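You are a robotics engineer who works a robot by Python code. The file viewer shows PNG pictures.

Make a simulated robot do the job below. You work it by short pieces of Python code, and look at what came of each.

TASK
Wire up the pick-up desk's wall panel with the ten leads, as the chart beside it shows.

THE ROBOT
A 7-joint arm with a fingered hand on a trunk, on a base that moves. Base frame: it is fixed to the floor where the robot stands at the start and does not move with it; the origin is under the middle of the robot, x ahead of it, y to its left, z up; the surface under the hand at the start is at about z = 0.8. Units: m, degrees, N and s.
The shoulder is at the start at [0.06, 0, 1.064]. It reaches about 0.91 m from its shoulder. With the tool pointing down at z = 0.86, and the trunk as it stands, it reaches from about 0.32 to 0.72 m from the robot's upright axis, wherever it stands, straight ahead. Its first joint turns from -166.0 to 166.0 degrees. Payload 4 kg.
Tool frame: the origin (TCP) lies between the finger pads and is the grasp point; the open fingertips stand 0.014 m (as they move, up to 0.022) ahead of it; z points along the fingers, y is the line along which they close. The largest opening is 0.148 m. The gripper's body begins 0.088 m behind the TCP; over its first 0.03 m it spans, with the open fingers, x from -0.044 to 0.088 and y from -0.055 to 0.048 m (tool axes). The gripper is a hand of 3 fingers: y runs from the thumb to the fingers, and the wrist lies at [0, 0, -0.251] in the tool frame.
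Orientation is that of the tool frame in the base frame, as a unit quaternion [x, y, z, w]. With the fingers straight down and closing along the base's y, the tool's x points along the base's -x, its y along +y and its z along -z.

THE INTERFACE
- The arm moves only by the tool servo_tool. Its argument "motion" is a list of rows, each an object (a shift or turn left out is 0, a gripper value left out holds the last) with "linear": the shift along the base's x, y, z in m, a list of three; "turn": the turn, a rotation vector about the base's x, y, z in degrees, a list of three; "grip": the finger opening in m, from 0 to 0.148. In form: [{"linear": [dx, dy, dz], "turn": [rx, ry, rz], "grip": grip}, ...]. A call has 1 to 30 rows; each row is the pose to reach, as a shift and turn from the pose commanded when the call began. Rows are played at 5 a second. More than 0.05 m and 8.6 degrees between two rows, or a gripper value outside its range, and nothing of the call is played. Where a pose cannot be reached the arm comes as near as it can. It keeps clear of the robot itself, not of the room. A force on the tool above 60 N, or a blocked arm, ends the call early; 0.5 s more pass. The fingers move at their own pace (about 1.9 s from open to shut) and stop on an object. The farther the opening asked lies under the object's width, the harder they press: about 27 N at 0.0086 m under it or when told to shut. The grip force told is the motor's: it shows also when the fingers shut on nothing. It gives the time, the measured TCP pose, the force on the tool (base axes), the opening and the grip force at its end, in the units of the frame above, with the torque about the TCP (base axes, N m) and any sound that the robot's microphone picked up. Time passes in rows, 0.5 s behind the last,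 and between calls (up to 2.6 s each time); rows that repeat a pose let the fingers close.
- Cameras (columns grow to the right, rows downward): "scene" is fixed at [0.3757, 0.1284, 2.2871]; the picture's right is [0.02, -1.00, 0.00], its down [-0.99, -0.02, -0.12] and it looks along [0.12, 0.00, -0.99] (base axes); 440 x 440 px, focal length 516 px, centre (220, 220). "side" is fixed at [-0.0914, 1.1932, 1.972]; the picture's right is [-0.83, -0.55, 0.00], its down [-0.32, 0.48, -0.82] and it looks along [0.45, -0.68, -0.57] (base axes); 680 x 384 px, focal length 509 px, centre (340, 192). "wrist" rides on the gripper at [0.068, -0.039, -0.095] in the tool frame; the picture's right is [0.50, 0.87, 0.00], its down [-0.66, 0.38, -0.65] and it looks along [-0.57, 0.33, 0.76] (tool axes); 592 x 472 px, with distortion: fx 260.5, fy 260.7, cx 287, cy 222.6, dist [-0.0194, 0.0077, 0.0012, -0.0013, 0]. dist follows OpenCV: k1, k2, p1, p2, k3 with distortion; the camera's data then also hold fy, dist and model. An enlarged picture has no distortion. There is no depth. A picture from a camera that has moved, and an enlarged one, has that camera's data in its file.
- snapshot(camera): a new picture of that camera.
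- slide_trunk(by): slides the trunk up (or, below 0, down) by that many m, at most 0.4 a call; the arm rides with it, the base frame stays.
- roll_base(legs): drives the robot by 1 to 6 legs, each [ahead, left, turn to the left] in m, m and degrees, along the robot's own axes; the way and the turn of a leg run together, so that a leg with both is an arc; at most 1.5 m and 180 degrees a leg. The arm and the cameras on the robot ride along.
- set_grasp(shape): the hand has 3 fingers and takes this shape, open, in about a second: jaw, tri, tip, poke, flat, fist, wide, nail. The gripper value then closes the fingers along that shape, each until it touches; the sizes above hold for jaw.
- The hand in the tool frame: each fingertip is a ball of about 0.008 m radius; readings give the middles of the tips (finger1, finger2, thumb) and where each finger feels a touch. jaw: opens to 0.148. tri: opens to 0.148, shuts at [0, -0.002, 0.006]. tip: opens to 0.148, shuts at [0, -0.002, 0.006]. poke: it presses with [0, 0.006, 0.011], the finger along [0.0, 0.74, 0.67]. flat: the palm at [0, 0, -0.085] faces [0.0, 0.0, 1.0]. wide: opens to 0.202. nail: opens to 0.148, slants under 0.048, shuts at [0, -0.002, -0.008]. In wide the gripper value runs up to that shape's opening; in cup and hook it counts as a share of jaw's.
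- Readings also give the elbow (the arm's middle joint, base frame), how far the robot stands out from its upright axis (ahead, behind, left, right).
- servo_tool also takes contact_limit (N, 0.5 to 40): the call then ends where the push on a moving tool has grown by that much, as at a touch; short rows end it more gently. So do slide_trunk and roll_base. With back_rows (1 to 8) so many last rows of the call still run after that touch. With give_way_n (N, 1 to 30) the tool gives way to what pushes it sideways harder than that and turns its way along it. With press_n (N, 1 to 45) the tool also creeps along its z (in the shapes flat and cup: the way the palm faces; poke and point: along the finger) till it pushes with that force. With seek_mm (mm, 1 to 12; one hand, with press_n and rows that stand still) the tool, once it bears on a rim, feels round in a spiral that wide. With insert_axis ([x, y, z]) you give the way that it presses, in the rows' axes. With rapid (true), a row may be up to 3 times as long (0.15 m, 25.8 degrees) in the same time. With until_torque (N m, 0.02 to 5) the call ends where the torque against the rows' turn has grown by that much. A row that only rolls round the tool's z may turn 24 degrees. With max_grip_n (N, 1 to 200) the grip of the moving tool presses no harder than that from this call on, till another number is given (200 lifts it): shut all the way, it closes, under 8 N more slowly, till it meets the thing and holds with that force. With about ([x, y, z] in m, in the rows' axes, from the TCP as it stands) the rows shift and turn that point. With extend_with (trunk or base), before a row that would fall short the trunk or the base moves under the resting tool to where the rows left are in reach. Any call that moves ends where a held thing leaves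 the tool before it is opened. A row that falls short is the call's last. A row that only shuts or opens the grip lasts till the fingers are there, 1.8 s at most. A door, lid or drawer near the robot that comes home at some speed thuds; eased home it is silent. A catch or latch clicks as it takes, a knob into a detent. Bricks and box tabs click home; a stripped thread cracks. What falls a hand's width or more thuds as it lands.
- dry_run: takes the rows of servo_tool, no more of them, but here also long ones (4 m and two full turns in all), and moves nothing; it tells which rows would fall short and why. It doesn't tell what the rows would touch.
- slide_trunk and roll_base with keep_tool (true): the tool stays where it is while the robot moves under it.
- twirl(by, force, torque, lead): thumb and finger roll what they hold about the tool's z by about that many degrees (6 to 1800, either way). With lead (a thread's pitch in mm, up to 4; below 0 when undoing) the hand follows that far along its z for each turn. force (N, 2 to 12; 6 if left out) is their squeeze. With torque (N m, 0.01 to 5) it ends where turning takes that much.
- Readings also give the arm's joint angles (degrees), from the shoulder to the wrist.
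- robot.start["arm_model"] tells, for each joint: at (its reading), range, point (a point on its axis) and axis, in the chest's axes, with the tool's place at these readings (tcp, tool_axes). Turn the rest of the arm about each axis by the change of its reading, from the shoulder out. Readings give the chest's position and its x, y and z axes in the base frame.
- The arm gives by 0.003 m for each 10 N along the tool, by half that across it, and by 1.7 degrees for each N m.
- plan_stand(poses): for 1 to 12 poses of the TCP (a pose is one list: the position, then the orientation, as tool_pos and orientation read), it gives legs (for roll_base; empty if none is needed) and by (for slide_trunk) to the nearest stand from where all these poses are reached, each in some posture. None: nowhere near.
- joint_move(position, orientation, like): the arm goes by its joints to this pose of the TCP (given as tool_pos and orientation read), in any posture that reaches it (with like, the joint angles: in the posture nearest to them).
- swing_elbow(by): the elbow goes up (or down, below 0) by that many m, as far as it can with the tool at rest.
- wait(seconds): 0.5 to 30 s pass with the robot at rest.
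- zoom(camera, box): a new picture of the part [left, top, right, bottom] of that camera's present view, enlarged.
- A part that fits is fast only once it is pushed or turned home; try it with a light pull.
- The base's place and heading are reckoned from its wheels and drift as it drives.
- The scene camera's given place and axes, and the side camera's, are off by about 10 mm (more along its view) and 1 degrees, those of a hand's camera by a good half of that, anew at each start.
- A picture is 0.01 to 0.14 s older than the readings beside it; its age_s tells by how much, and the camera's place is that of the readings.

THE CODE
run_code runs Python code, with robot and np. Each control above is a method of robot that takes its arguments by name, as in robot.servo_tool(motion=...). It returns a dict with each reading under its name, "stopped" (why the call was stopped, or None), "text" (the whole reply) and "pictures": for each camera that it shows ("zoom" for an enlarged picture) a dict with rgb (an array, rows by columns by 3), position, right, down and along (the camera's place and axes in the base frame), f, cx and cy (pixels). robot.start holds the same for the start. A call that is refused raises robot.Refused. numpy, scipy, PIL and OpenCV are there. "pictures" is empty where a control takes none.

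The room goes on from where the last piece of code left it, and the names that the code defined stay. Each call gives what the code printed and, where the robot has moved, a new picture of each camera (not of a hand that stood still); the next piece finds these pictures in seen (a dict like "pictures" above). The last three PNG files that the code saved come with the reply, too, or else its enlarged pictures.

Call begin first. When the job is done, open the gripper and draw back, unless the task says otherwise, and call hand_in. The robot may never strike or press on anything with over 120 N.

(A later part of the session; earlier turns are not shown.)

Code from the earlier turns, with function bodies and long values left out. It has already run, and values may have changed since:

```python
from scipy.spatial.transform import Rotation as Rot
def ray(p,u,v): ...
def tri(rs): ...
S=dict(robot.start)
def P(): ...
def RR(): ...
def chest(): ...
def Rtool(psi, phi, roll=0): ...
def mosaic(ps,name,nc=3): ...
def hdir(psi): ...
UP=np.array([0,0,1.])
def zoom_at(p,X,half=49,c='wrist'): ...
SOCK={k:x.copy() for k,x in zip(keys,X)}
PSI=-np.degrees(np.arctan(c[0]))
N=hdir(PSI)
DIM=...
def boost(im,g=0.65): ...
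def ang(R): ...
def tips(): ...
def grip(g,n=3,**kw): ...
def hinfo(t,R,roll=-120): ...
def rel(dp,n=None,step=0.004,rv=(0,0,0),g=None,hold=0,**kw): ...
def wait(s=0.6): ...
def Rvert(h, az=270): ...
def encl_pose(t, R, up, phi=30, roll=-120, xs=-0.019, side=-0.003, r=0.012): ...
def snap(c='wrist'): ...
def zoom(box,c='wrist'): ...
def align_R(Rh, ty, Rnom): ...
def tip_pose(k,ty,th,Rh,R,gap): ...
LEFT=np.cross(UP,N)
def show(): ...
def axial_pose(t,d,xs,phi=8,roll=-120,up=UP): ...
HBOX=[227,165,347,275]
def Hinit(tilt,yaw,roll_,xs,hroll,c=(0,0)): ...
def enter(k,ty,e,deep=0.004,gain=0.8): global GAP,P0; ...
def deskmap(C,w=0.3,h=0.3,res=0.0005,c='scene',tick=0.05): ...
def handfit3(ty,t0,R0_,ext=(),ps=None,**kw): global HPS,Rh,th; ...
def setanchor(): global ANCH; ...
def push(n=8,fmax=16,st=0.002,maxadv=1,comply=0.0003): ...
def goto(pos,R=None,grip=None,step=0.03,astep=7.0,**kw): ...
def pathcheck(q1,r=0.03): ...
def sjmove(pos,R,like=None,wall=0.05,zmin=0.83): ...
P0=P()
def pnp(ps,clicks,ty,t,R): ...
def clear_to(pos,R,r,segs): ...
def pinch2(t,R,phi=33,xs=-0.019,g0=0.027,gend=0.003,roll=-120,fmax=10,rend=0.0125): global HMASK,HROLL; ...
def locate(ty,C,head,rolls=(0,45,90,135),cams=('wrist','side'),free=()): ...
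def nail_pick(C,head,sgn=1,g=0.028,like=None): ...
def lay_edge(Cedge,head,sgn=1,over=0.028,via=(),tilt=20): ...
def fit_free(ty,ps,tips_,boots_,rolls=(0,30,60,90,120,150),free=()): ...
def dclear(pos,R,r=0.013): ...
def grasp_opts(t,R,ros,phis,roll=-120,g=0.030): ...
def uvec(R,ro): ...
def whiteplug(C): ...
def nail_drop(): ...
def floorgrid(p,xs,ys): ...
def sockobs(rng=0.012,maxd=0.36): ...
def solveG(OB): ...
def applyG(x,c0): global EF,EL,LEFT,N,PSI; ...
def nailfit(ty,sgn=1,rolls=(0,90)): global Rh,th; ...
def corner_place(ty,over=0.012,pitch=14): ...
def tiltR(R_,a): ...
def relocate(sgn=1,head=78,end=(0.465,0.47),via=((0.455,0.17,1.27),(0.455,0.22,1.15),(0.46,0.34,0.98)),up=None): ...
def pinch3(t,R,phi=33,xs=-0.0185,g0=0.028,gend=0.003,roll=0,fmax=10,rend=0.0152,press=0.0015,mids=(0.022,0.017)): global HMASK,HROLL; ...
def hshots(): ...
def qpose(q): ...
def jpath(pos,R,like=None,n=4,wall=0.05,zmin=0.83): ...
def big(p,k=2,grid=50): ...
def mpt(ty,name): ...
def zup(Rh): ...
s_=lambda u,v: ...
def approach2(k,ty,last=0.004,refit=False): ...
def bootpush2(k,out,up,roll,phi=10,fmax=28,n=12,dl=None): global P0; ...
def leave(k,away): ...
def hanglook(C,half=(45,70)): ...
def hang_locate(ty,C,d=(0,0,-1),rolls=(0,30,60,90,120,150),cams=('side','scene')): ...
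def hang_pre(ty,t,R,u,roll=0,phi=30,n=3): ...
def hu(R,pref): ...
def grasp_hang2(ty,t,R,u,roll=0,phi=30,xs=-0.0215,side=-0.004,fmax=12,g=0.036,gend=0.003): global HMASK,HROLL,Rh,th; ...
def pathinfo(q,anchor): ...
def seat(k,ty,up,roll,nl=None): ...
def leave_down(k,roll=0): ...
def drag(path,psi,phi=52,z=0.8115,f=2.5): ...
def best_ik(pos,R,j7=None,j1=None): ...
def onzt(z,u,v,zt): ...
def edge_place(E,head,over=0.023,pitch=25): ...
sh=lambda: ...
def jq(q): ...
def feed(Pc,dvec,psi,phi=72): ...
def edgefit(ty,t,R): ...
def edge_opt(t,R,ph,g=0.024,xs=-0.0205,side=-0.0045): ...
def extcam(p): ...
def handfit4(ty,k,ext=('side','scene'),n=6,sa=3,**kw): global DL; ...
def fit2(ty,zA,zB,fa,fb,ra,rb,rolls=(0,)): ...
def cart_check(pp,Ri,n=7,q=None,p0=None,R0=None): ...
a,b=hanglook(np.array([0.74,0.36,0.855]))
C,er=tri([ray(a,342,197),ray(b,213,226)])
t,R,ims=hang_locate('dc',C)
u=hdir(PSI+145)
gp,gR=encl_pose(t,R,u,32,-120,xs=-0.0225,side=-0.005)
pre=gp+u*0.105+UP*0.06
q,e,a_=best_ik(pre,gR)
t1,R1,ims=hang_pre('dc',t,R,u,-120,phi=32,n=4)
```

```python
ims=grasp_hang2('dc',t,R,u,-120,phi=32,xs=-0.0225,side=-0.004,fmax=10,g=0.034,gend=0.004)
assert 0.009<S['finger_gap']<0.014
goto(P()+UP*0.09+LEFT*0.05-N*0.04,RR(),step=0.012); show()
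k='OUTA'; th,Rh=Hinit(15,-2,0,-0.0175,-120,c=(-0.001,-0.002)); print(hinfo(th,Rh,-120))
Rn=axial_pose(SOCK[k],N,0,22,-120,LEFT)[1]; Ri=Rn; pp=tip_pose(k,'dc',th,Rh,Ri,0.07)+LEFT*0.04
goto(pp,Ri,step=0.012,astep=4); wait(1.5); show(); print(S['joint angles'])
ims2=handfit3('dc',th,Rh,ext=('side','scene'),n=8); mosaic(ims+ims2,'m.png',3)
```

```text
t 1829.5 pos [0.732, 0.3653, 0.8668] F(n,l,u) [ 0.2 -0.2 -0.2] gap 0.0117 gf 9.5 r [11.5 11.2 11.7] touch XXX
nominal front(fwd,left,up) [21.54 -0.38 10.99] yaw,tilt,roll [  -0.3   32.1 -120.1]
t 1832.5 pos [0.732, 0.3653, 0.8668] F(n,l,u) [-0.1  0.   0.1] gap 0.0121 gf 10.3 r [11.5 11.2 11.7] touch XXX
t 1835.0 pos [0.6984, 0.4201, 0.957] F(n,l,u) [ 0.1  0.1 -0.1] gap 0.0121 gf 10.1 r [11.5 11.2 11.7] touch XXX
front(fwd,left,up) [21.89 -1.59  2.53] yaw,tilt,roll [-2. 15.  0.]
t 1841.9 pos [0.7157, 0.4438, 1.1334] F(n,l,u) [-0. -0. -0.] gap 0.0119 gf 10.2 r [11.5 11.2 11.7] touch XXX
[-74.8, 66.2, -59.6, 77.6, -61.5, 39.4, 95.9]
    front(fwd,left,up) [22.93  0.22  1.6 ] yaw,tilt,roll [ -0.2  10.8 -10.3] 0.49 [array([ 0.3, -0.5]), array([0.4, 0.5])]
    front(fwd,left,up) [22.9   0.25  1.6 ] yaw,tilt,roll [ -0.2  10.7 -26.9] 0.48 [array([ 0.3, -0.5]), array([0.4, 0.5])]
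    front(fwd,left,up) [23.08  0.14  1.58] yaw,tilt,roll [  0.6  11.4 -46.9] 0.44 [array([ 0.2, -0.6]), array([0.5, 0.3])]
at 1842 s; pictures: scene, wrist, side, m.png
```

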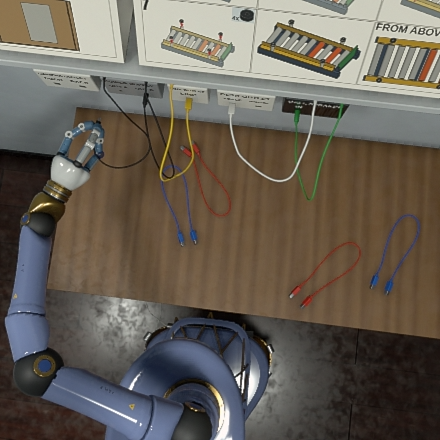

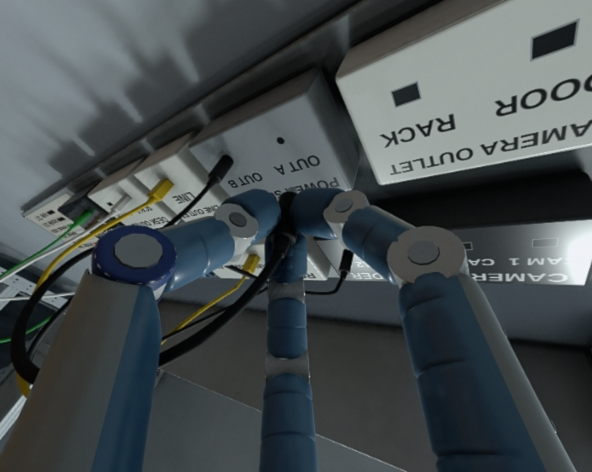

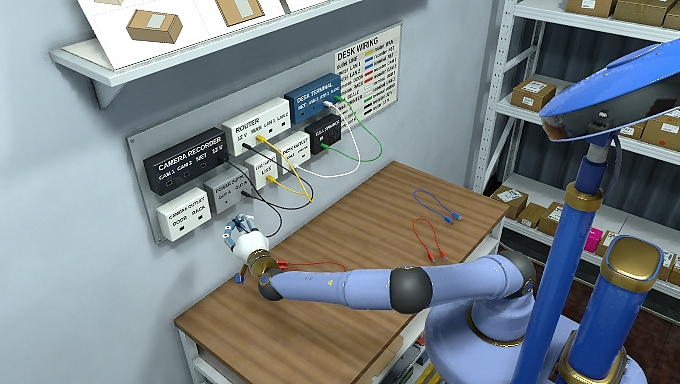

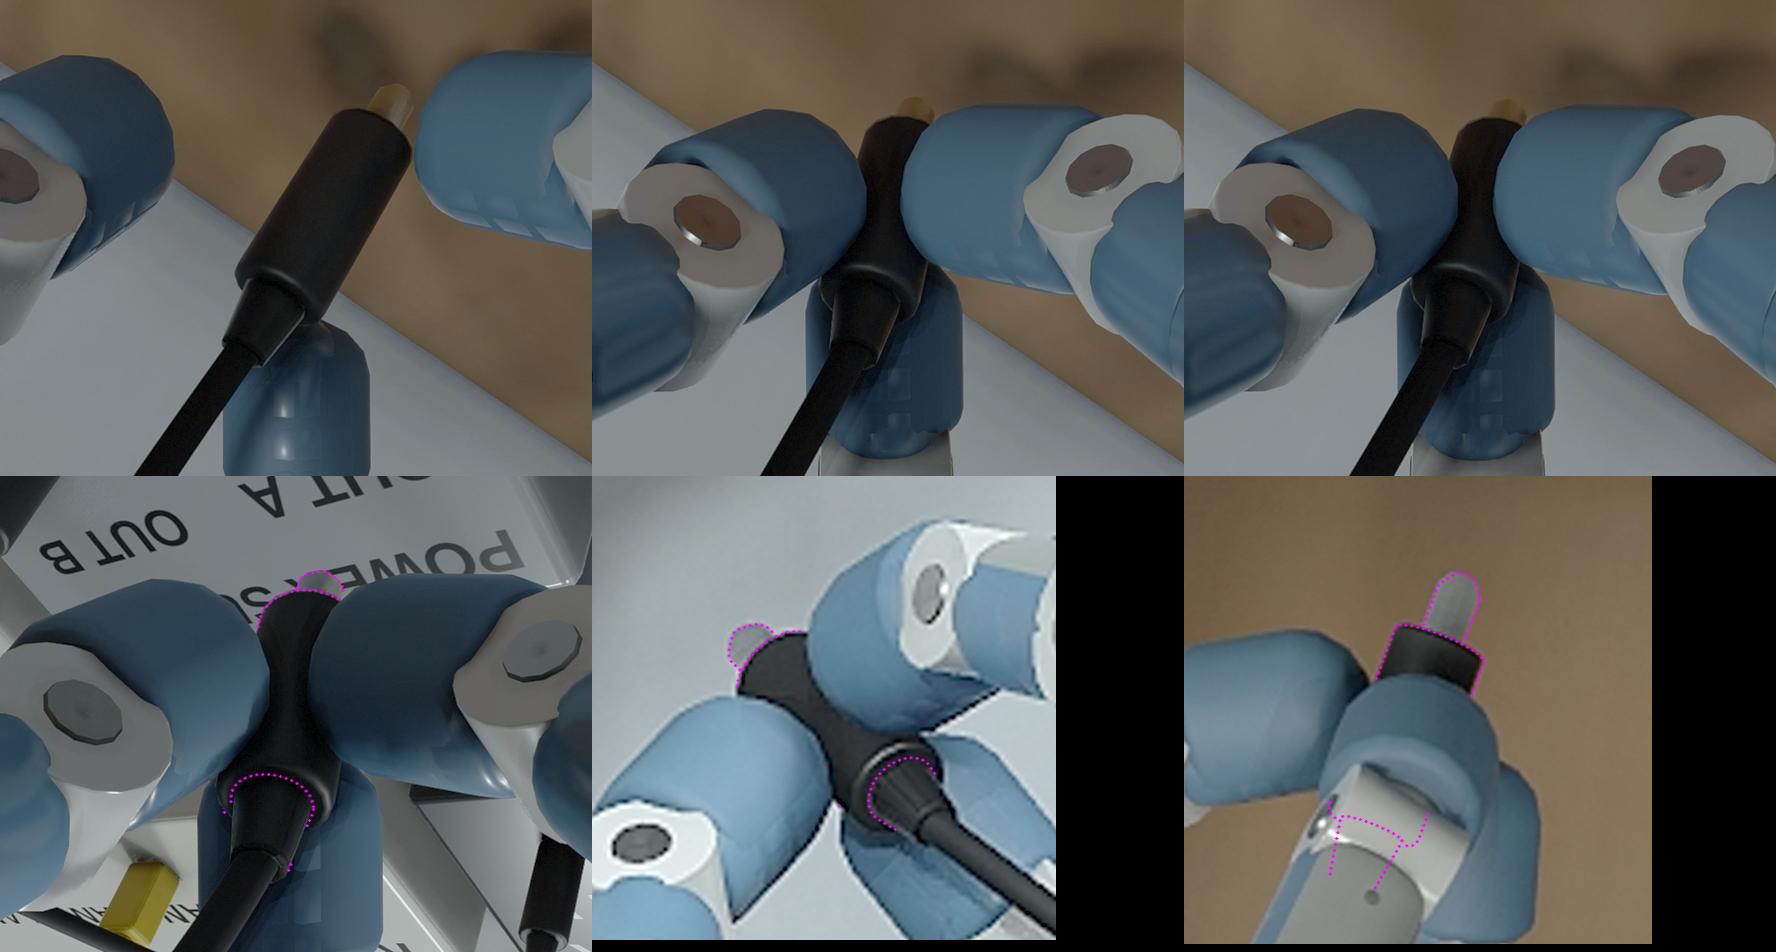

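```python
setanchor()
Ri=align_R(Rh,'dc',RR()); goto(tip_pose(k,'dc',th,Rh,Ri,0.045),Ri,step=0.008,astep=3); wait(1)
ims0=handfit4('dc',k); setanchor()
e,ims=approach2(k,'dc'); show(); mosaic(ims0+ims,'m.png',2)
```

```text
DL [ 0.2 -0.5 -0.8] ['OUTA', 'RACK']
    front(fwd,left,up) [23.73  0.06  0.89] yaw,tilt,roll [ -0.5   8.3 -67. ] 0.46 [array([-0.2, -0.1]), array([0.5, 0. ])]
    front(fwd,left,up) [23.79  0.05  0.88] yaw,tilt,roll [ -0.5   8.2 -28.3] 0.45 [array([-0.2, -0.1]), array([ 0.5, -0. ])]
    front(fwd,left,up) [23.8   0.04  0.88] yaw,tilt,roll [ -0.6   8.2 -38.8] 0.45 [array([-0.3, -0.1]), array([ 0.5, -0. ])]
OUTA: cam [ 0.2  0.2 -1.2] ['RACK'] 1.10 | err n,l,u [14.42  0.07  1.03] | plug ypr [   0.5    0.  -157.1] | fit 0.00 front(fwd,left,up) [23.73  0.06  0.89] yaw,tilt,roll [ -0.5   8.3 -67. ] gap 0.0110
OUTA: cam [ 0.6 -0.3 -0.4] ['RACK'] 0.97 | err n,l,u [ 4.25 -0.32 -0.11] | plug ypr [  -0.1   -0.5 -157.2] | fit 0.00 front(fwd,left,up) [23.73  0.06  0.89] yaw,tilt,roll [ -0.5   8.3 -67. ] gap 0.0109
t 1849.0 pos [0.7732, 0.3906, 1.1363] F(n,l,u) [-0.4 -0.2 -0.3] gap 0.0109 gf 10.6 r [11.5 11.2 11.7] touch XXX
at 1849 s; pictures: scene, wrist, side, m.png
```

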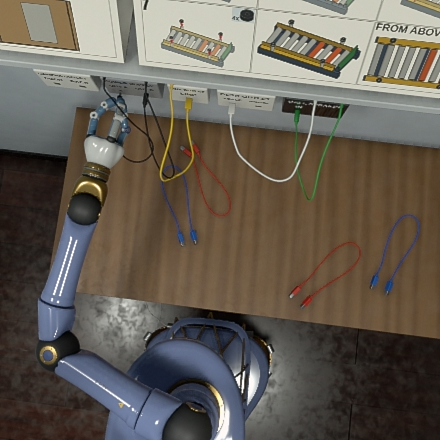

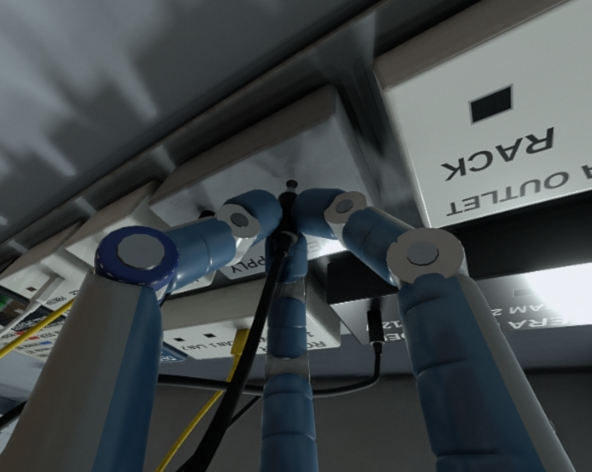

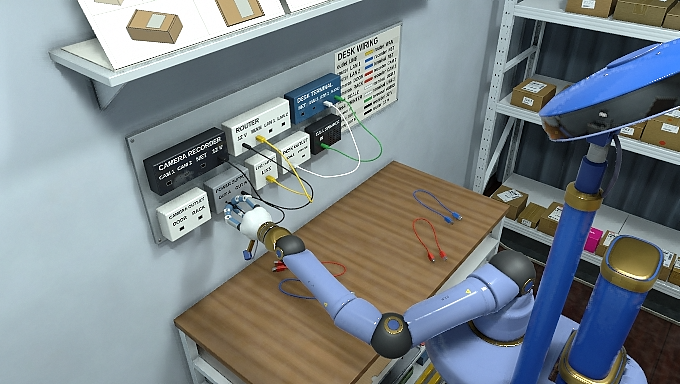

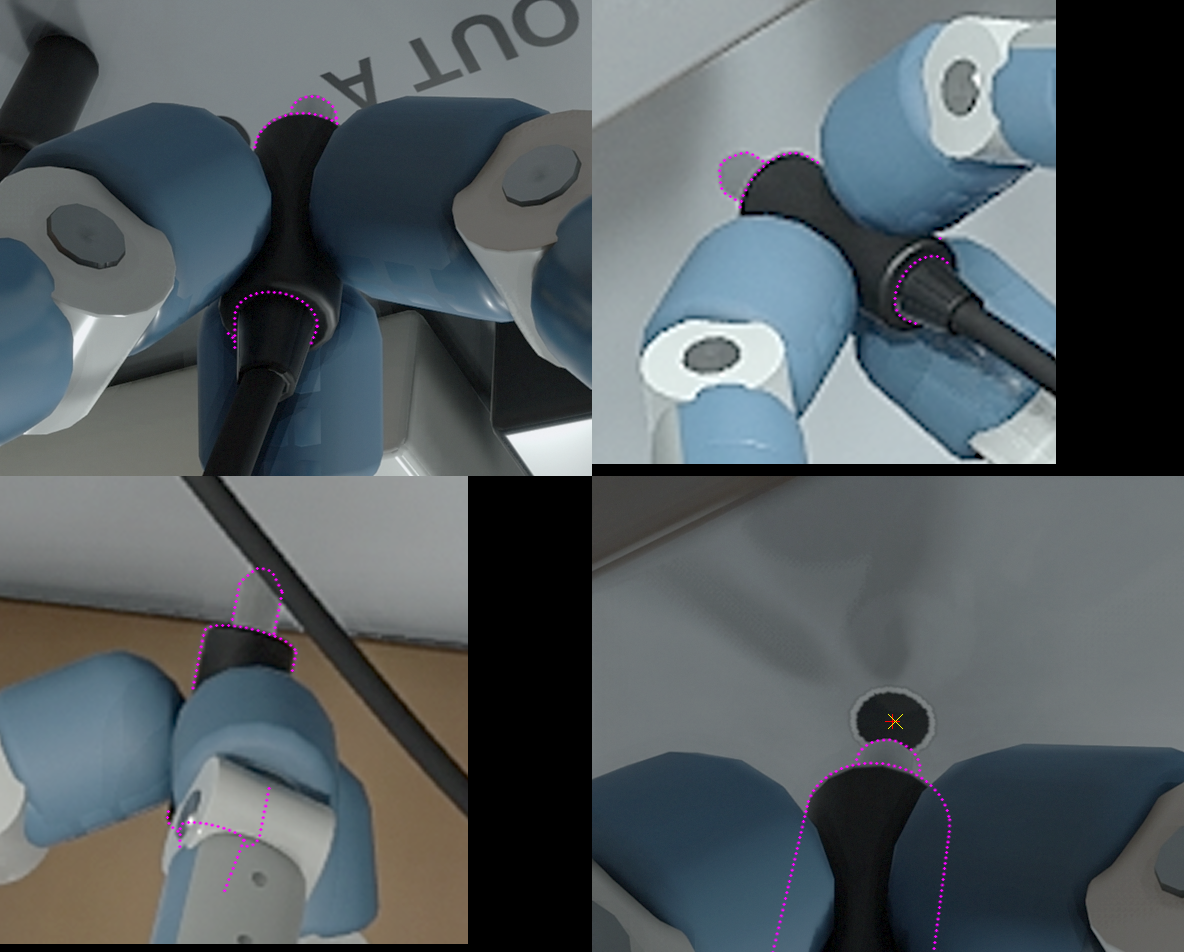

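```python
print(S['elbow'],S['joint angles'])
ok=enter(k,'dc',e,gain=0.5)
if ok or (P()-P0)@N>0.002: got=push(8,fmax=13.5,st=0.002,maxadv=0.0135); print(got); show()
z=zoom(HBOX)
```

```text
[0.2161, 0.5212, 1.0898] [-72.4, 95.1, -100.2, 85.8, -69.9, -11.0, 135.8]
t 1852.7 pos [0.7793, 0.3901, 1.1355] F(n,l,u) [-0.3 -0.1 -0.1] gap 0.0119 gf 10.0 r [11.5 11.8 11.7] touch XXX
adv 1.9 STOP
at 1853 s; pictures: scene, wrist, side, 2684_zoom.png
```

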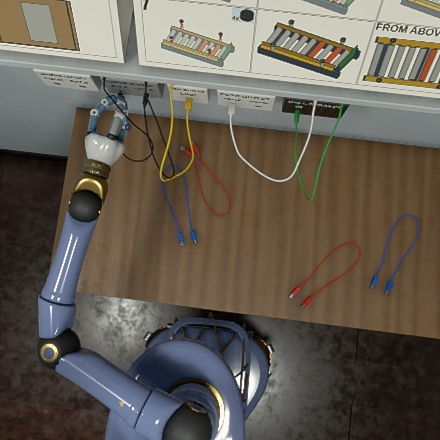

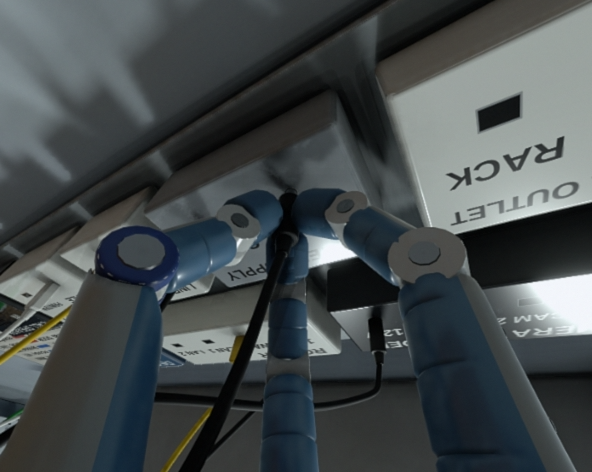

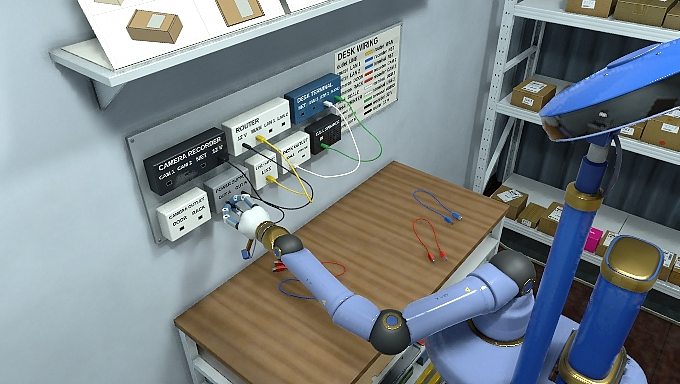

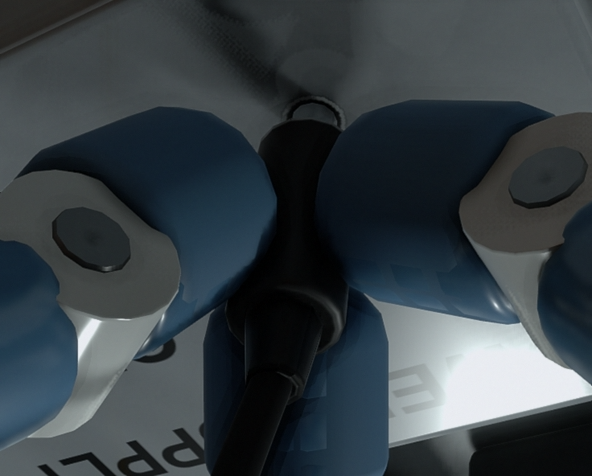

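```python
got=push(8,fmax=13.5,st=0.002,maxadv=0.0135); print(got); show()
z=zoom(HBOX)
```

```text
adv 3.0 [-4.3 -0.  -0.5] gap 0.012  
    adv 5.1 [-5.4  0.  -0.3] gap 0.0121  
    adv 5.7 [-8.7  0.3  0.2] gap 0.0121  
    adv 6.8 [-11.5   0.3  -1.2] gap 0.0121  
    adv 7.6 [-13.7  -0.2  -0.9] gap 0.0123  
False
t 1858.7 pos [0.7851, 0.3902, 1.1354] F(n,l,u) [-13.7  -0.2  -0.9] gap 0.0123 gf 10.2 r [ 9.9 11.2 10.8] touch XXX
at 1859 s; pictures: scene, wrist, side, 2691_zoom.png
```

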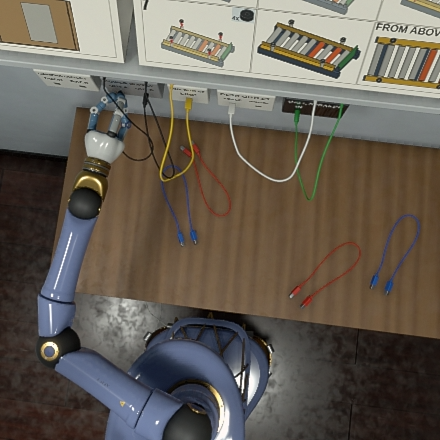

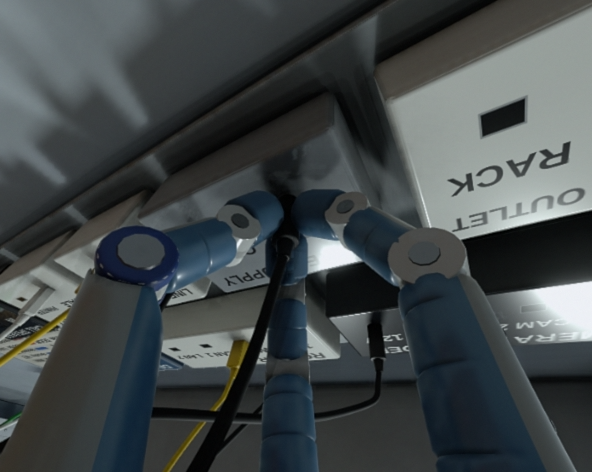

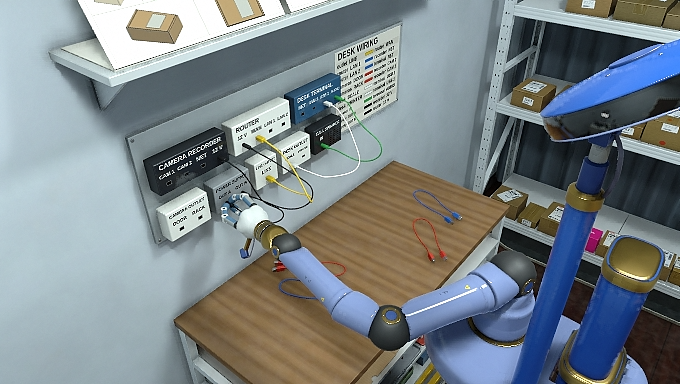

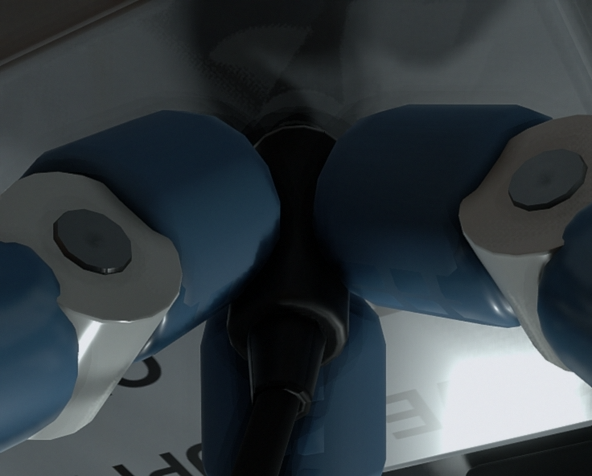

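```python
got=push(3,fmax=16.5,st=0.0015,maxadv=0.0135); print(got); show()
if got: leave('OUTA',LEFT)
```

```text
adv 10.9 [-9.2  0.4 -0.7] gap 0.0123 SNAP 
    adv 11.3 [-12.6  -1.   -0.3] gap 0.0124  
    adv 10.8 [-15.  -1.  -1.] gap 0.0124  
True
t 1861.7 pos [0.7882, 0.3894, 1.1348] F(n,l,u) [-15.  -1.  -1.] gap 0.0124 gf 10.0 r [11.2 11.2 10.8] touch XXX
t 1871.7 pos [0.6991, 0.4969, 1.133] F(n,l,u) [-0.1 -0.   0.1] gap 0.0598 gf 0.0 r [37.1 38.2 38.1] touch ---
at 1872 s; pictures: scene, wrist, side
```

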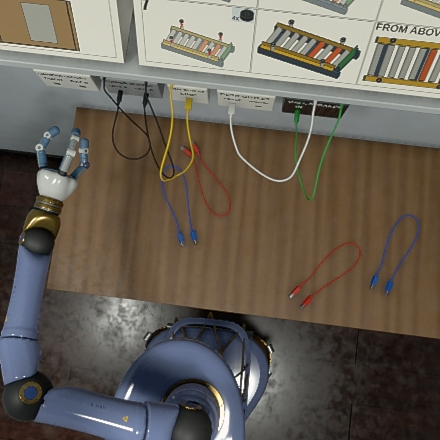

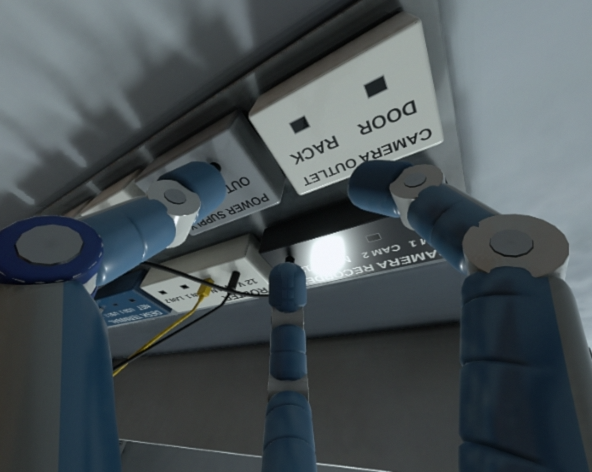

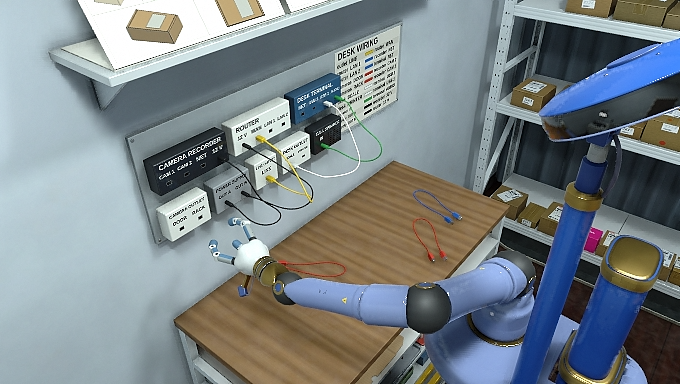

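```python
BLUE=True
goto(P()-N*0.12,RR(),step=0.02)
im=deskmap(np.array([0.6,0.24]),0.36,0.42,0.0006); a=zoom_at(snap('side'),np.array([0.495,0.255,0.807]),57,'side'); mosaic([im,a],'m.png',2); print(DIM['rj'])
```

```text
{'L': 0.0256, 'W': 0.0148, 'H': 0.0116, 'nl': 0.0132, 'nw': 0.0117, 'nh': 0.0081, 'rnd': 0, 'b0': 0.0078, 'b1': 0.0054, 'bl': 0.008, 'ch': 0.002, 'cl': 0.003}
at 1874 s; pictures: scene, wrist, side, m.png
```

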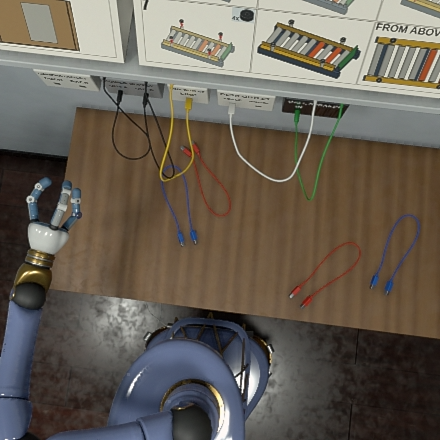

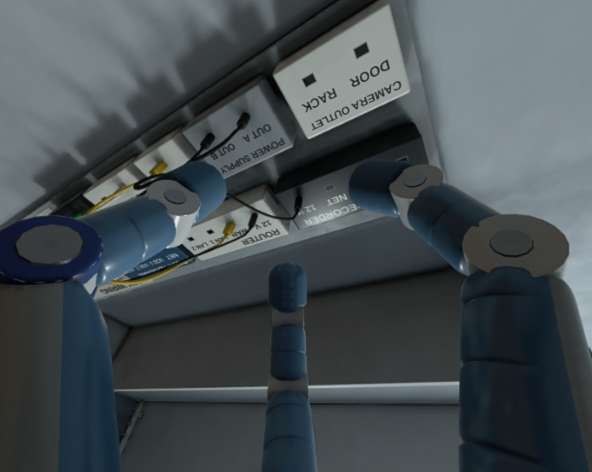

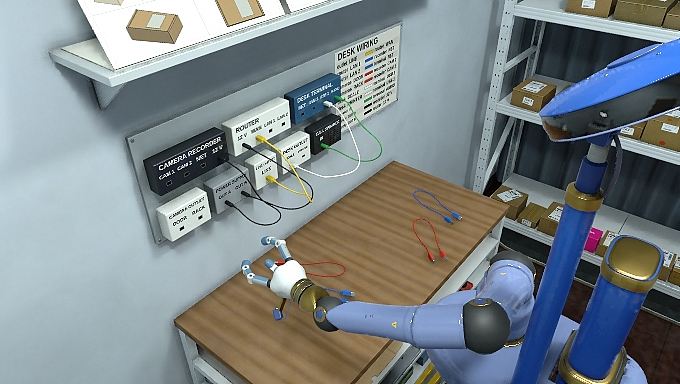

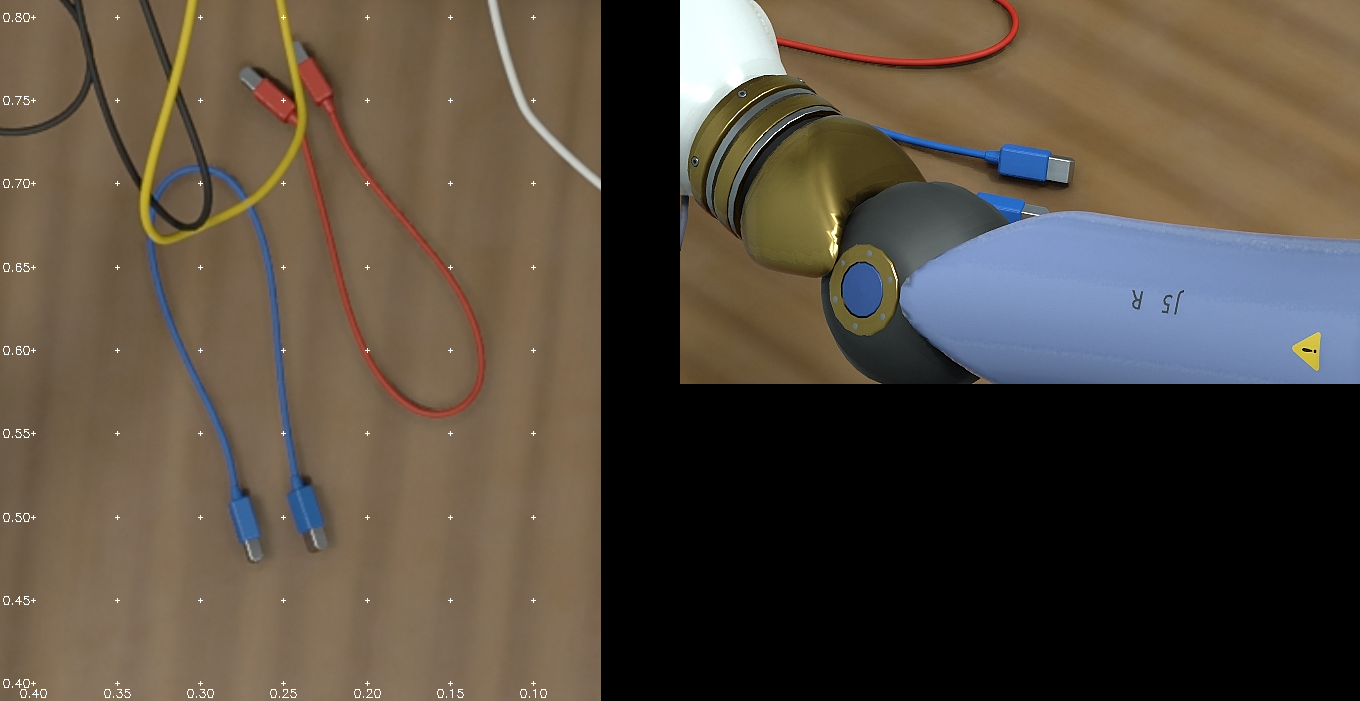

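```python
C=np.array([0.499,0.273,0.807]); head=196; sgn=-1
Rv=Rvert(head+90*sgn,270); q,e,a_=best_ik(C+UP*0.09,Rv); print(q.round(0),pathcheck(q),pathinfo(q,C))
jpath(C+UP*0.075,Rv,n=3); wait(0.5)
t,R,ims,ps=locate('rj',C,head,rolls=(90,60,0),cams=('wrist','side')); mosaic(ims,'m.png',2)
```

```text
[-12.  33.  -1. 107.   1.  40.  79.] (0.176, 0.843) ([0.412, 0.285, 0.183, 0.112, 0.074, 0.066, 0.09], [[0.58, 0.51, 1.13], [0.6, 0.4, 1.04], [0.59, 0.31, 0.96], [0.55, 0.26, 0.91], [0.52, 0.25, 0.87], [0.5, 0.26, 0.87], [0.5, 0.27, 0.9]])
jpath [-13.3, 35.3, -2.3, 106.9, 1.8, 37.9, 78.2] 0.176 0.832
located [0.4849 0.2707 0.8089] [-162.8    0.9   76.6] [(0.61, 76), (0.57, 76), (0.55, 76), (0.51, 76), (0.49, 78)] {}
at 1878 s; pictures: scene, wrist, side, m.png
```

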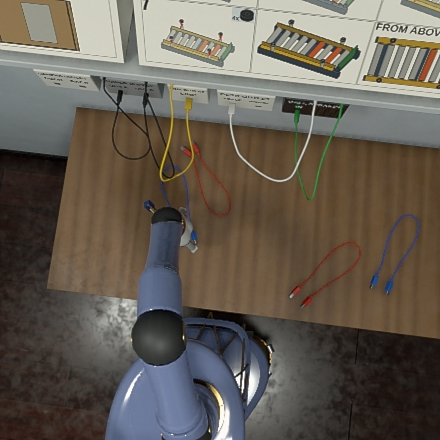

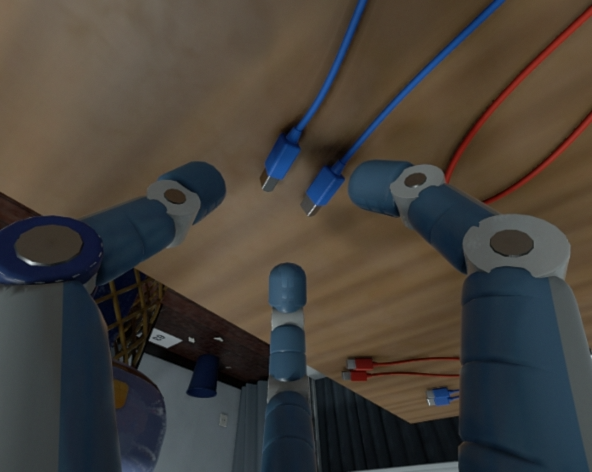

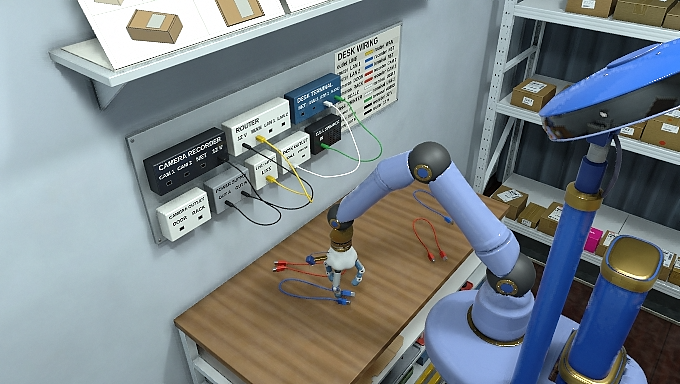

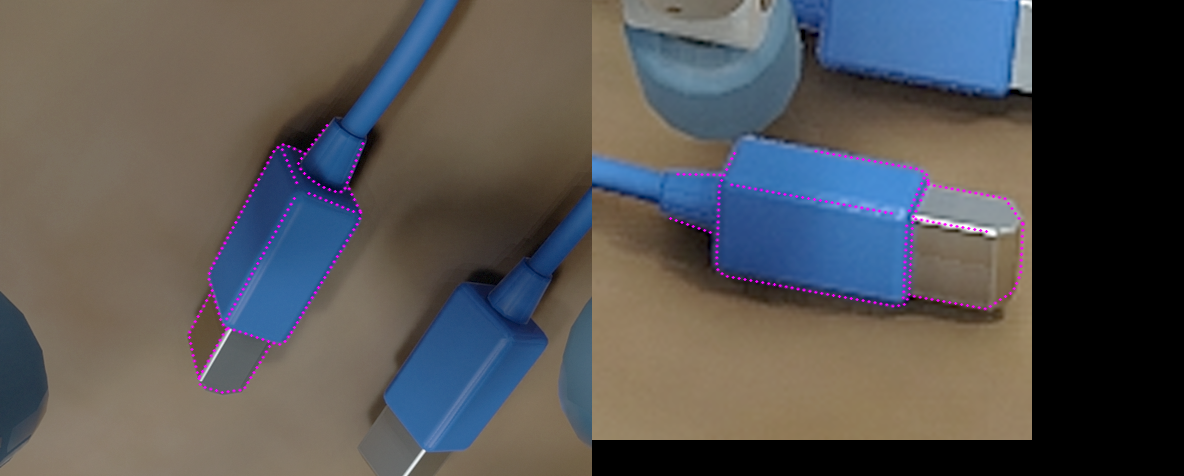

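```python
C=t-R[:,0]*0.013; head=ang(R)[0]%360
ims=nail_pick(C,head,sgn,g=0.024); mosaic(ims,'m.png',2); print(S['joint angles'])
```

```text
STOPPED stopped in row 7: the force on the tool changed by as much a
t 1886.0 pos [0.4991, 0.2725, 0.7992] F(n,l,u) [-0.7 -0.1  1.1] gap 0.024 gf 0.0 r [19.4 20.  19.9] touch --X
  stopped: stopped in row 7: the force on the tool changed by as much as was aske
t 1887.8 pos [0.4973, 0.2712, 0.7983] F(n,l,u) [-0.2 -0.1  2.3] gap 0.0174 gf 4.5 r [13.9 15.1 16.3] touch XXX
t 1889.6 pos [0.4988, 0.2707, 0.8215] F(n,l,u) [0.1 0.1 0.1] gap 0.0167 gf 4.6 r [14.8 15.1 16.3] touch XXX
[-12.7, 42.9, -2.0, 107.1, 2.7, 29.9, 75.8]
at 1890 s; pictures: scene, wrist, side, m.png
```

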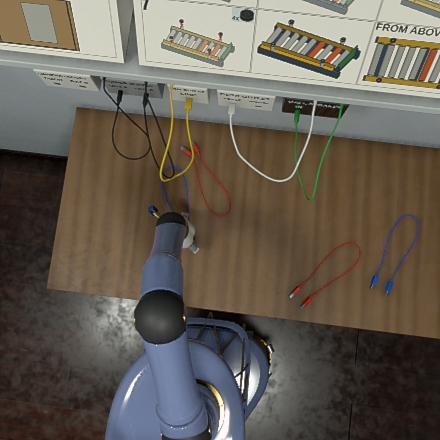

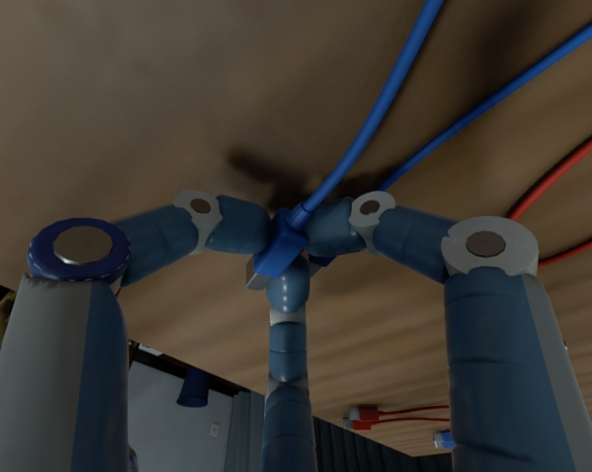

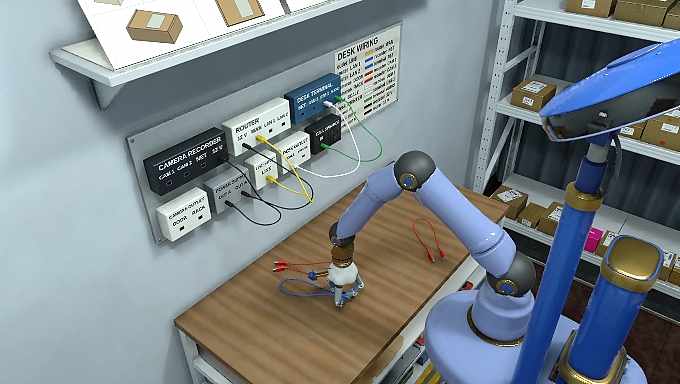

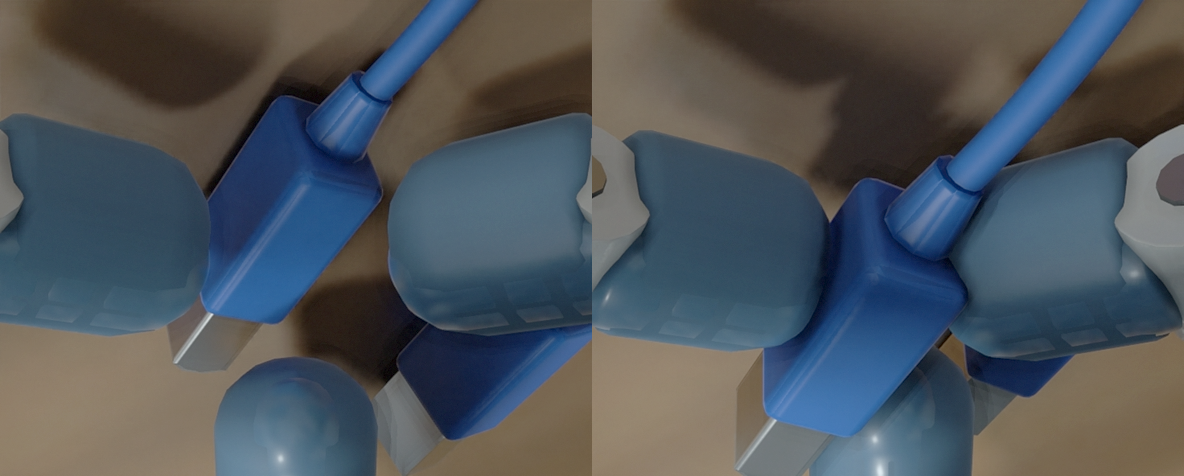

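```python
Rv=RR()
goto(np.array([0.48,0.27,1.0]),Rv,step=0.012)
goto(np.array([0.455,0.25,1.28]),tiltR(Rv,15),step=0.012); wait(2); show(); im0=boost(snap('side')['rgb'])
for h in (260,330,400):
    goto(np.array([0.45,0.22,1.29]),tiltR(Rvert(h+90*sgn,270),15),step=0.01,astep=5)
wait(2); show(); print(S['joint angles'])
```

```text
t 1900.1 pos [0.4531, 0.2474, 1.2789] F(n,l,u) [ 0.1 -0.2 -0.3] gap 0.0167 gf 5.0 r [14.8 15.1 16.3] touch XXX
t 1911.8 pos [0.4486, 0.2203, 1.2899] F(n,l,u) [0.1 0.1 0.1] gap 0.0167 gf 4.9 r [14.8 14.9 16.3] touch XXX
[-16.5, -2.9, -10.3, 84.6, -2.5, 83.4, -129.6]
at 1912 s; pictures: scene, wrist, side
```

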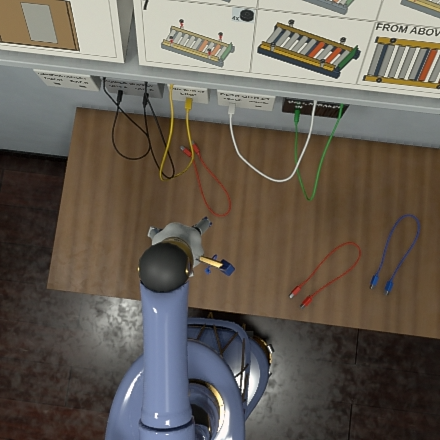

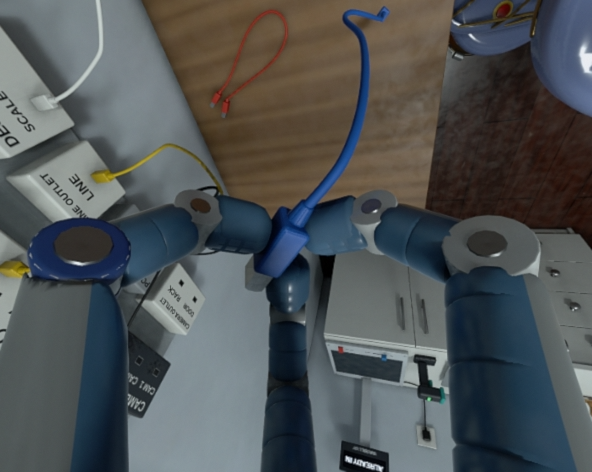

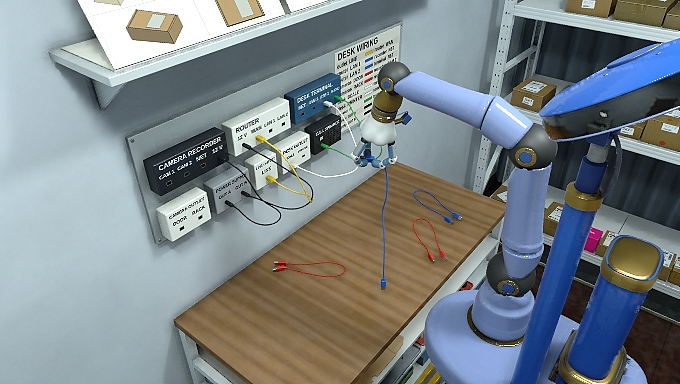

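```python
goto(np.array([0.43,0.13,1.29]),tiltR(Rvert(40+90*sgn,270),15),step=0.008); wait(1.5)
goto(np.array([0.43,0.19,1.24]),tiltR(Rvert(50+90*sgn,270),15),step=0.008)
goto(np.array([0.435,0.26,1.13]),tiltR(Rvert(60+90*sgn,270),8),step=0.012)
Rs=Rvert(72+90*sgn,270)
goto(np.array([0.445,0.36,0.98]),Rs,step=0.012); goto(np.array([0.465,0.47,0.825]),Rs,step=0.012); wait(0.5); show(); print(S['joint angles'])
nail_drop(); show()
z=zoom_at(snap(),np.array([0.465,0.47,0.807]),70)
```

```text
t 1929.3 pos [0.4656, 0.4706, 0.827] F(n,l,u) [ 0.1  0.1 -0.4] gap 0.0174 gf 5.3 r [14.8 15.8 16.3] touch XXX
[-36.8, 45.2, -1.3, 100.3, 1.8, 34.2, -133.3]
t 1939.7 pos [0.4659, 0.4698, 0.8995] F(n,l,u) [-0.1 -0.2 -0.1] gap 0.0588 gf 0.1 r [37.1 38.1 38.1] touch ---
at 1940 s; pictures: scene, wrist, side, 2755_zoom.png
```

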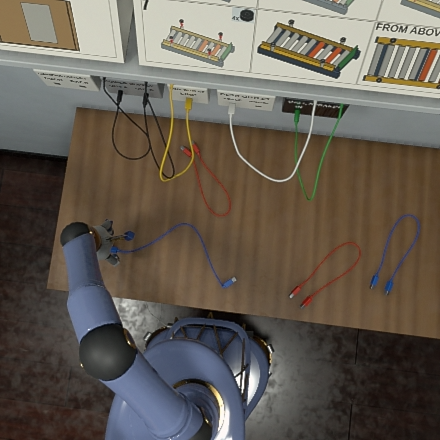

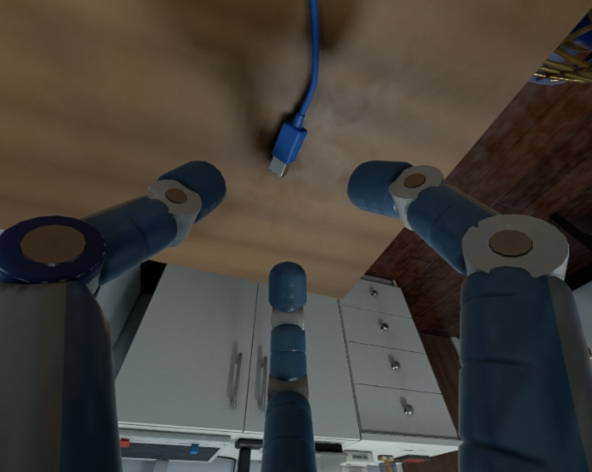

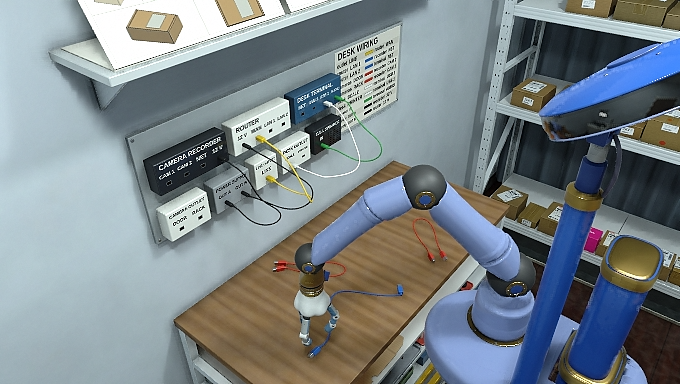

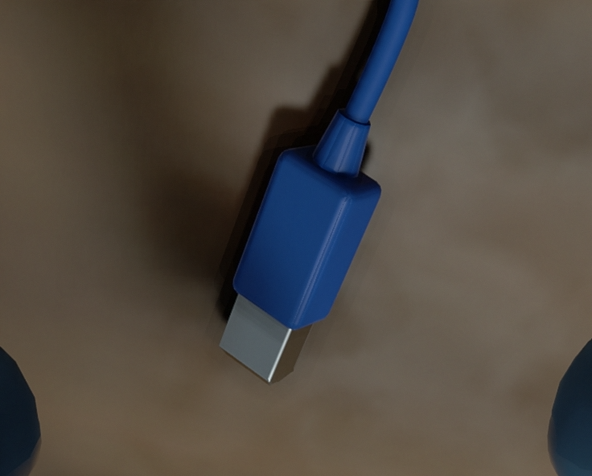

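```python
t,R,ims,ps=locate('rj',np.array([0.465,0.47]),72,rolls=(90,45,135,0),cams=('wrist','side')); mosaic(ims,'m.png',2)
```

```text
located [0.4657 0.4813 0.8091] [80.8  0.9 33.8] [(0.65, 33), (0.55, 31), (0.54, 31), (0.53, 141), (0.46, -20)] {}
at 1940 s; pictures: m.png
```

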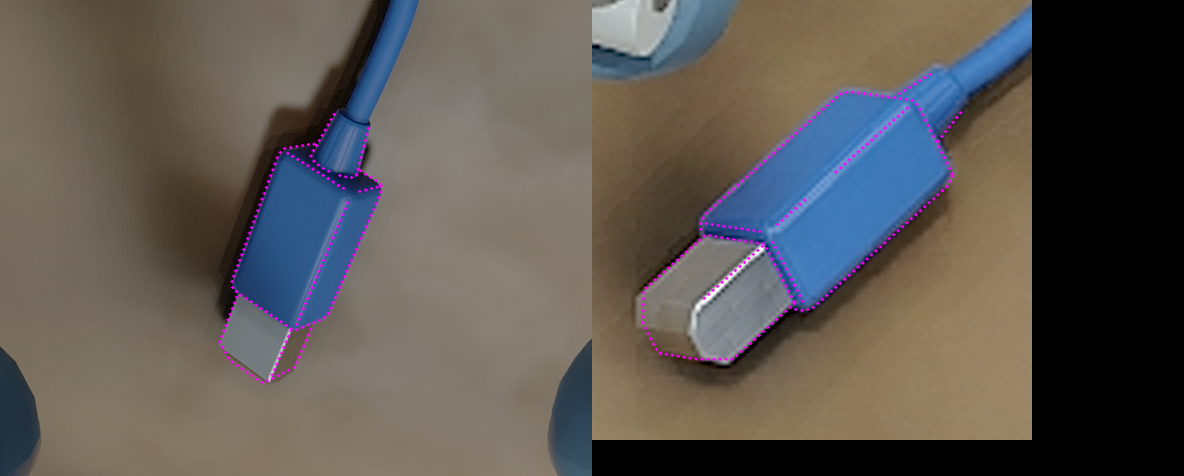

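```python
def rollplug(t,R,target,psi=40,phi=72,f=1.5,extra=0.002):
    ro=ang(R)[2]; l=hdir(ang(R)[0]+90); C=t-R[:,0]*0.013
    cs=[a*R[:,1]*0.0074+b*R[:,2]*0.0058 for a in (1,-1) for b in (1,-1)]; B=max(cs,key=lambda c:c[2])
    A=Rot.from_rotvec(R[:,0]*np.radians(target-ro)); dv=A.apply(2*B)-2*B; dv=l*(dv@l); dv*=1+extra/np.linalg.norm(dv); top=0.8+2*B[2]
    print('B',(B*1000).round(1),'dv',(dv*1000).round(1))
    Rs_=Rtool(psi,phi,-60); off=Rs_.apply([-0.071,0.041,0.006]); p0=np.r_[(C+B)[:2],top+0.008]-off
    if np.degrees((Rs_*RR().inv()).magnitude())>40: sjmove(p0+UP*0.07,Rs_)
    goto(p0+UP*0.05,Rs_,step=0.015,grip=0.148); grip(0.148,2); goto(p0+UP*0.016,Rs_,step=0.01); wait(0.6)
    c=p0+off-(P()+RR().apply(tips()[1])); c[2]=0; p0=p0+c; goto(p0+UP*0.008,Rs_); wait(0.5); im0=boost(zoom_at(snap(),C,50)['rgb'])
    goto(p0-UP*0.003,Rs_,step=0.001,contact_limit=1); show(); a=P()
    rel(dv,step=0.0015,hold=2,press_n=f,insert_axis=[0,0,-1]); show(); print('moved',((P()-a)*1000).round(1)); im1=boost(zoom_at(snap(),C+dv/2,50)['rgb'])
    wait(8); rel(UP*0.006,step=0.001); rel(UP*0.03,step=0.01); wait(1); im2=boost(zoom_at(snap(),C+dv/2,50)['rgb'])
    return [im0,im1,im2]
print(R.round(2))
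ims=rollplug(t,R,90); mosaic(ims,'m.png',3)
```

```text
[[ 0.16 -0.82  0.55]
 [ 0.99  0.12 -0.1 ]
 [ 0.02  0.56  0.83]]
B [-2.9  0.3  8.9] dv [19.2 -3.1 -0. ]
jmove [-36.8, 34.4, -1.2, 101.0, 8.3, 27.2, 103.4] (0.255, 0.886) 
t 1951.0 pos [0.5181, 0.5181, 0.8538] F(n,l,u) [ 0.5 -0.1  0.4] gap 0.1468 gf 0.1 r [81.7 82.1 81.8] touch ---
t 1954.4 pos [0.5397, 0.5138, 0.8484] F(n,l,u) [ 0.1 -0.1  0.1] gap 0.1469 gf 0.0 r [81.7 82.3 81.8] touch ---
moved [21.6 -4.3 -5.4]
at 1966 s; pictures: scene, wrist, side, m.png
```

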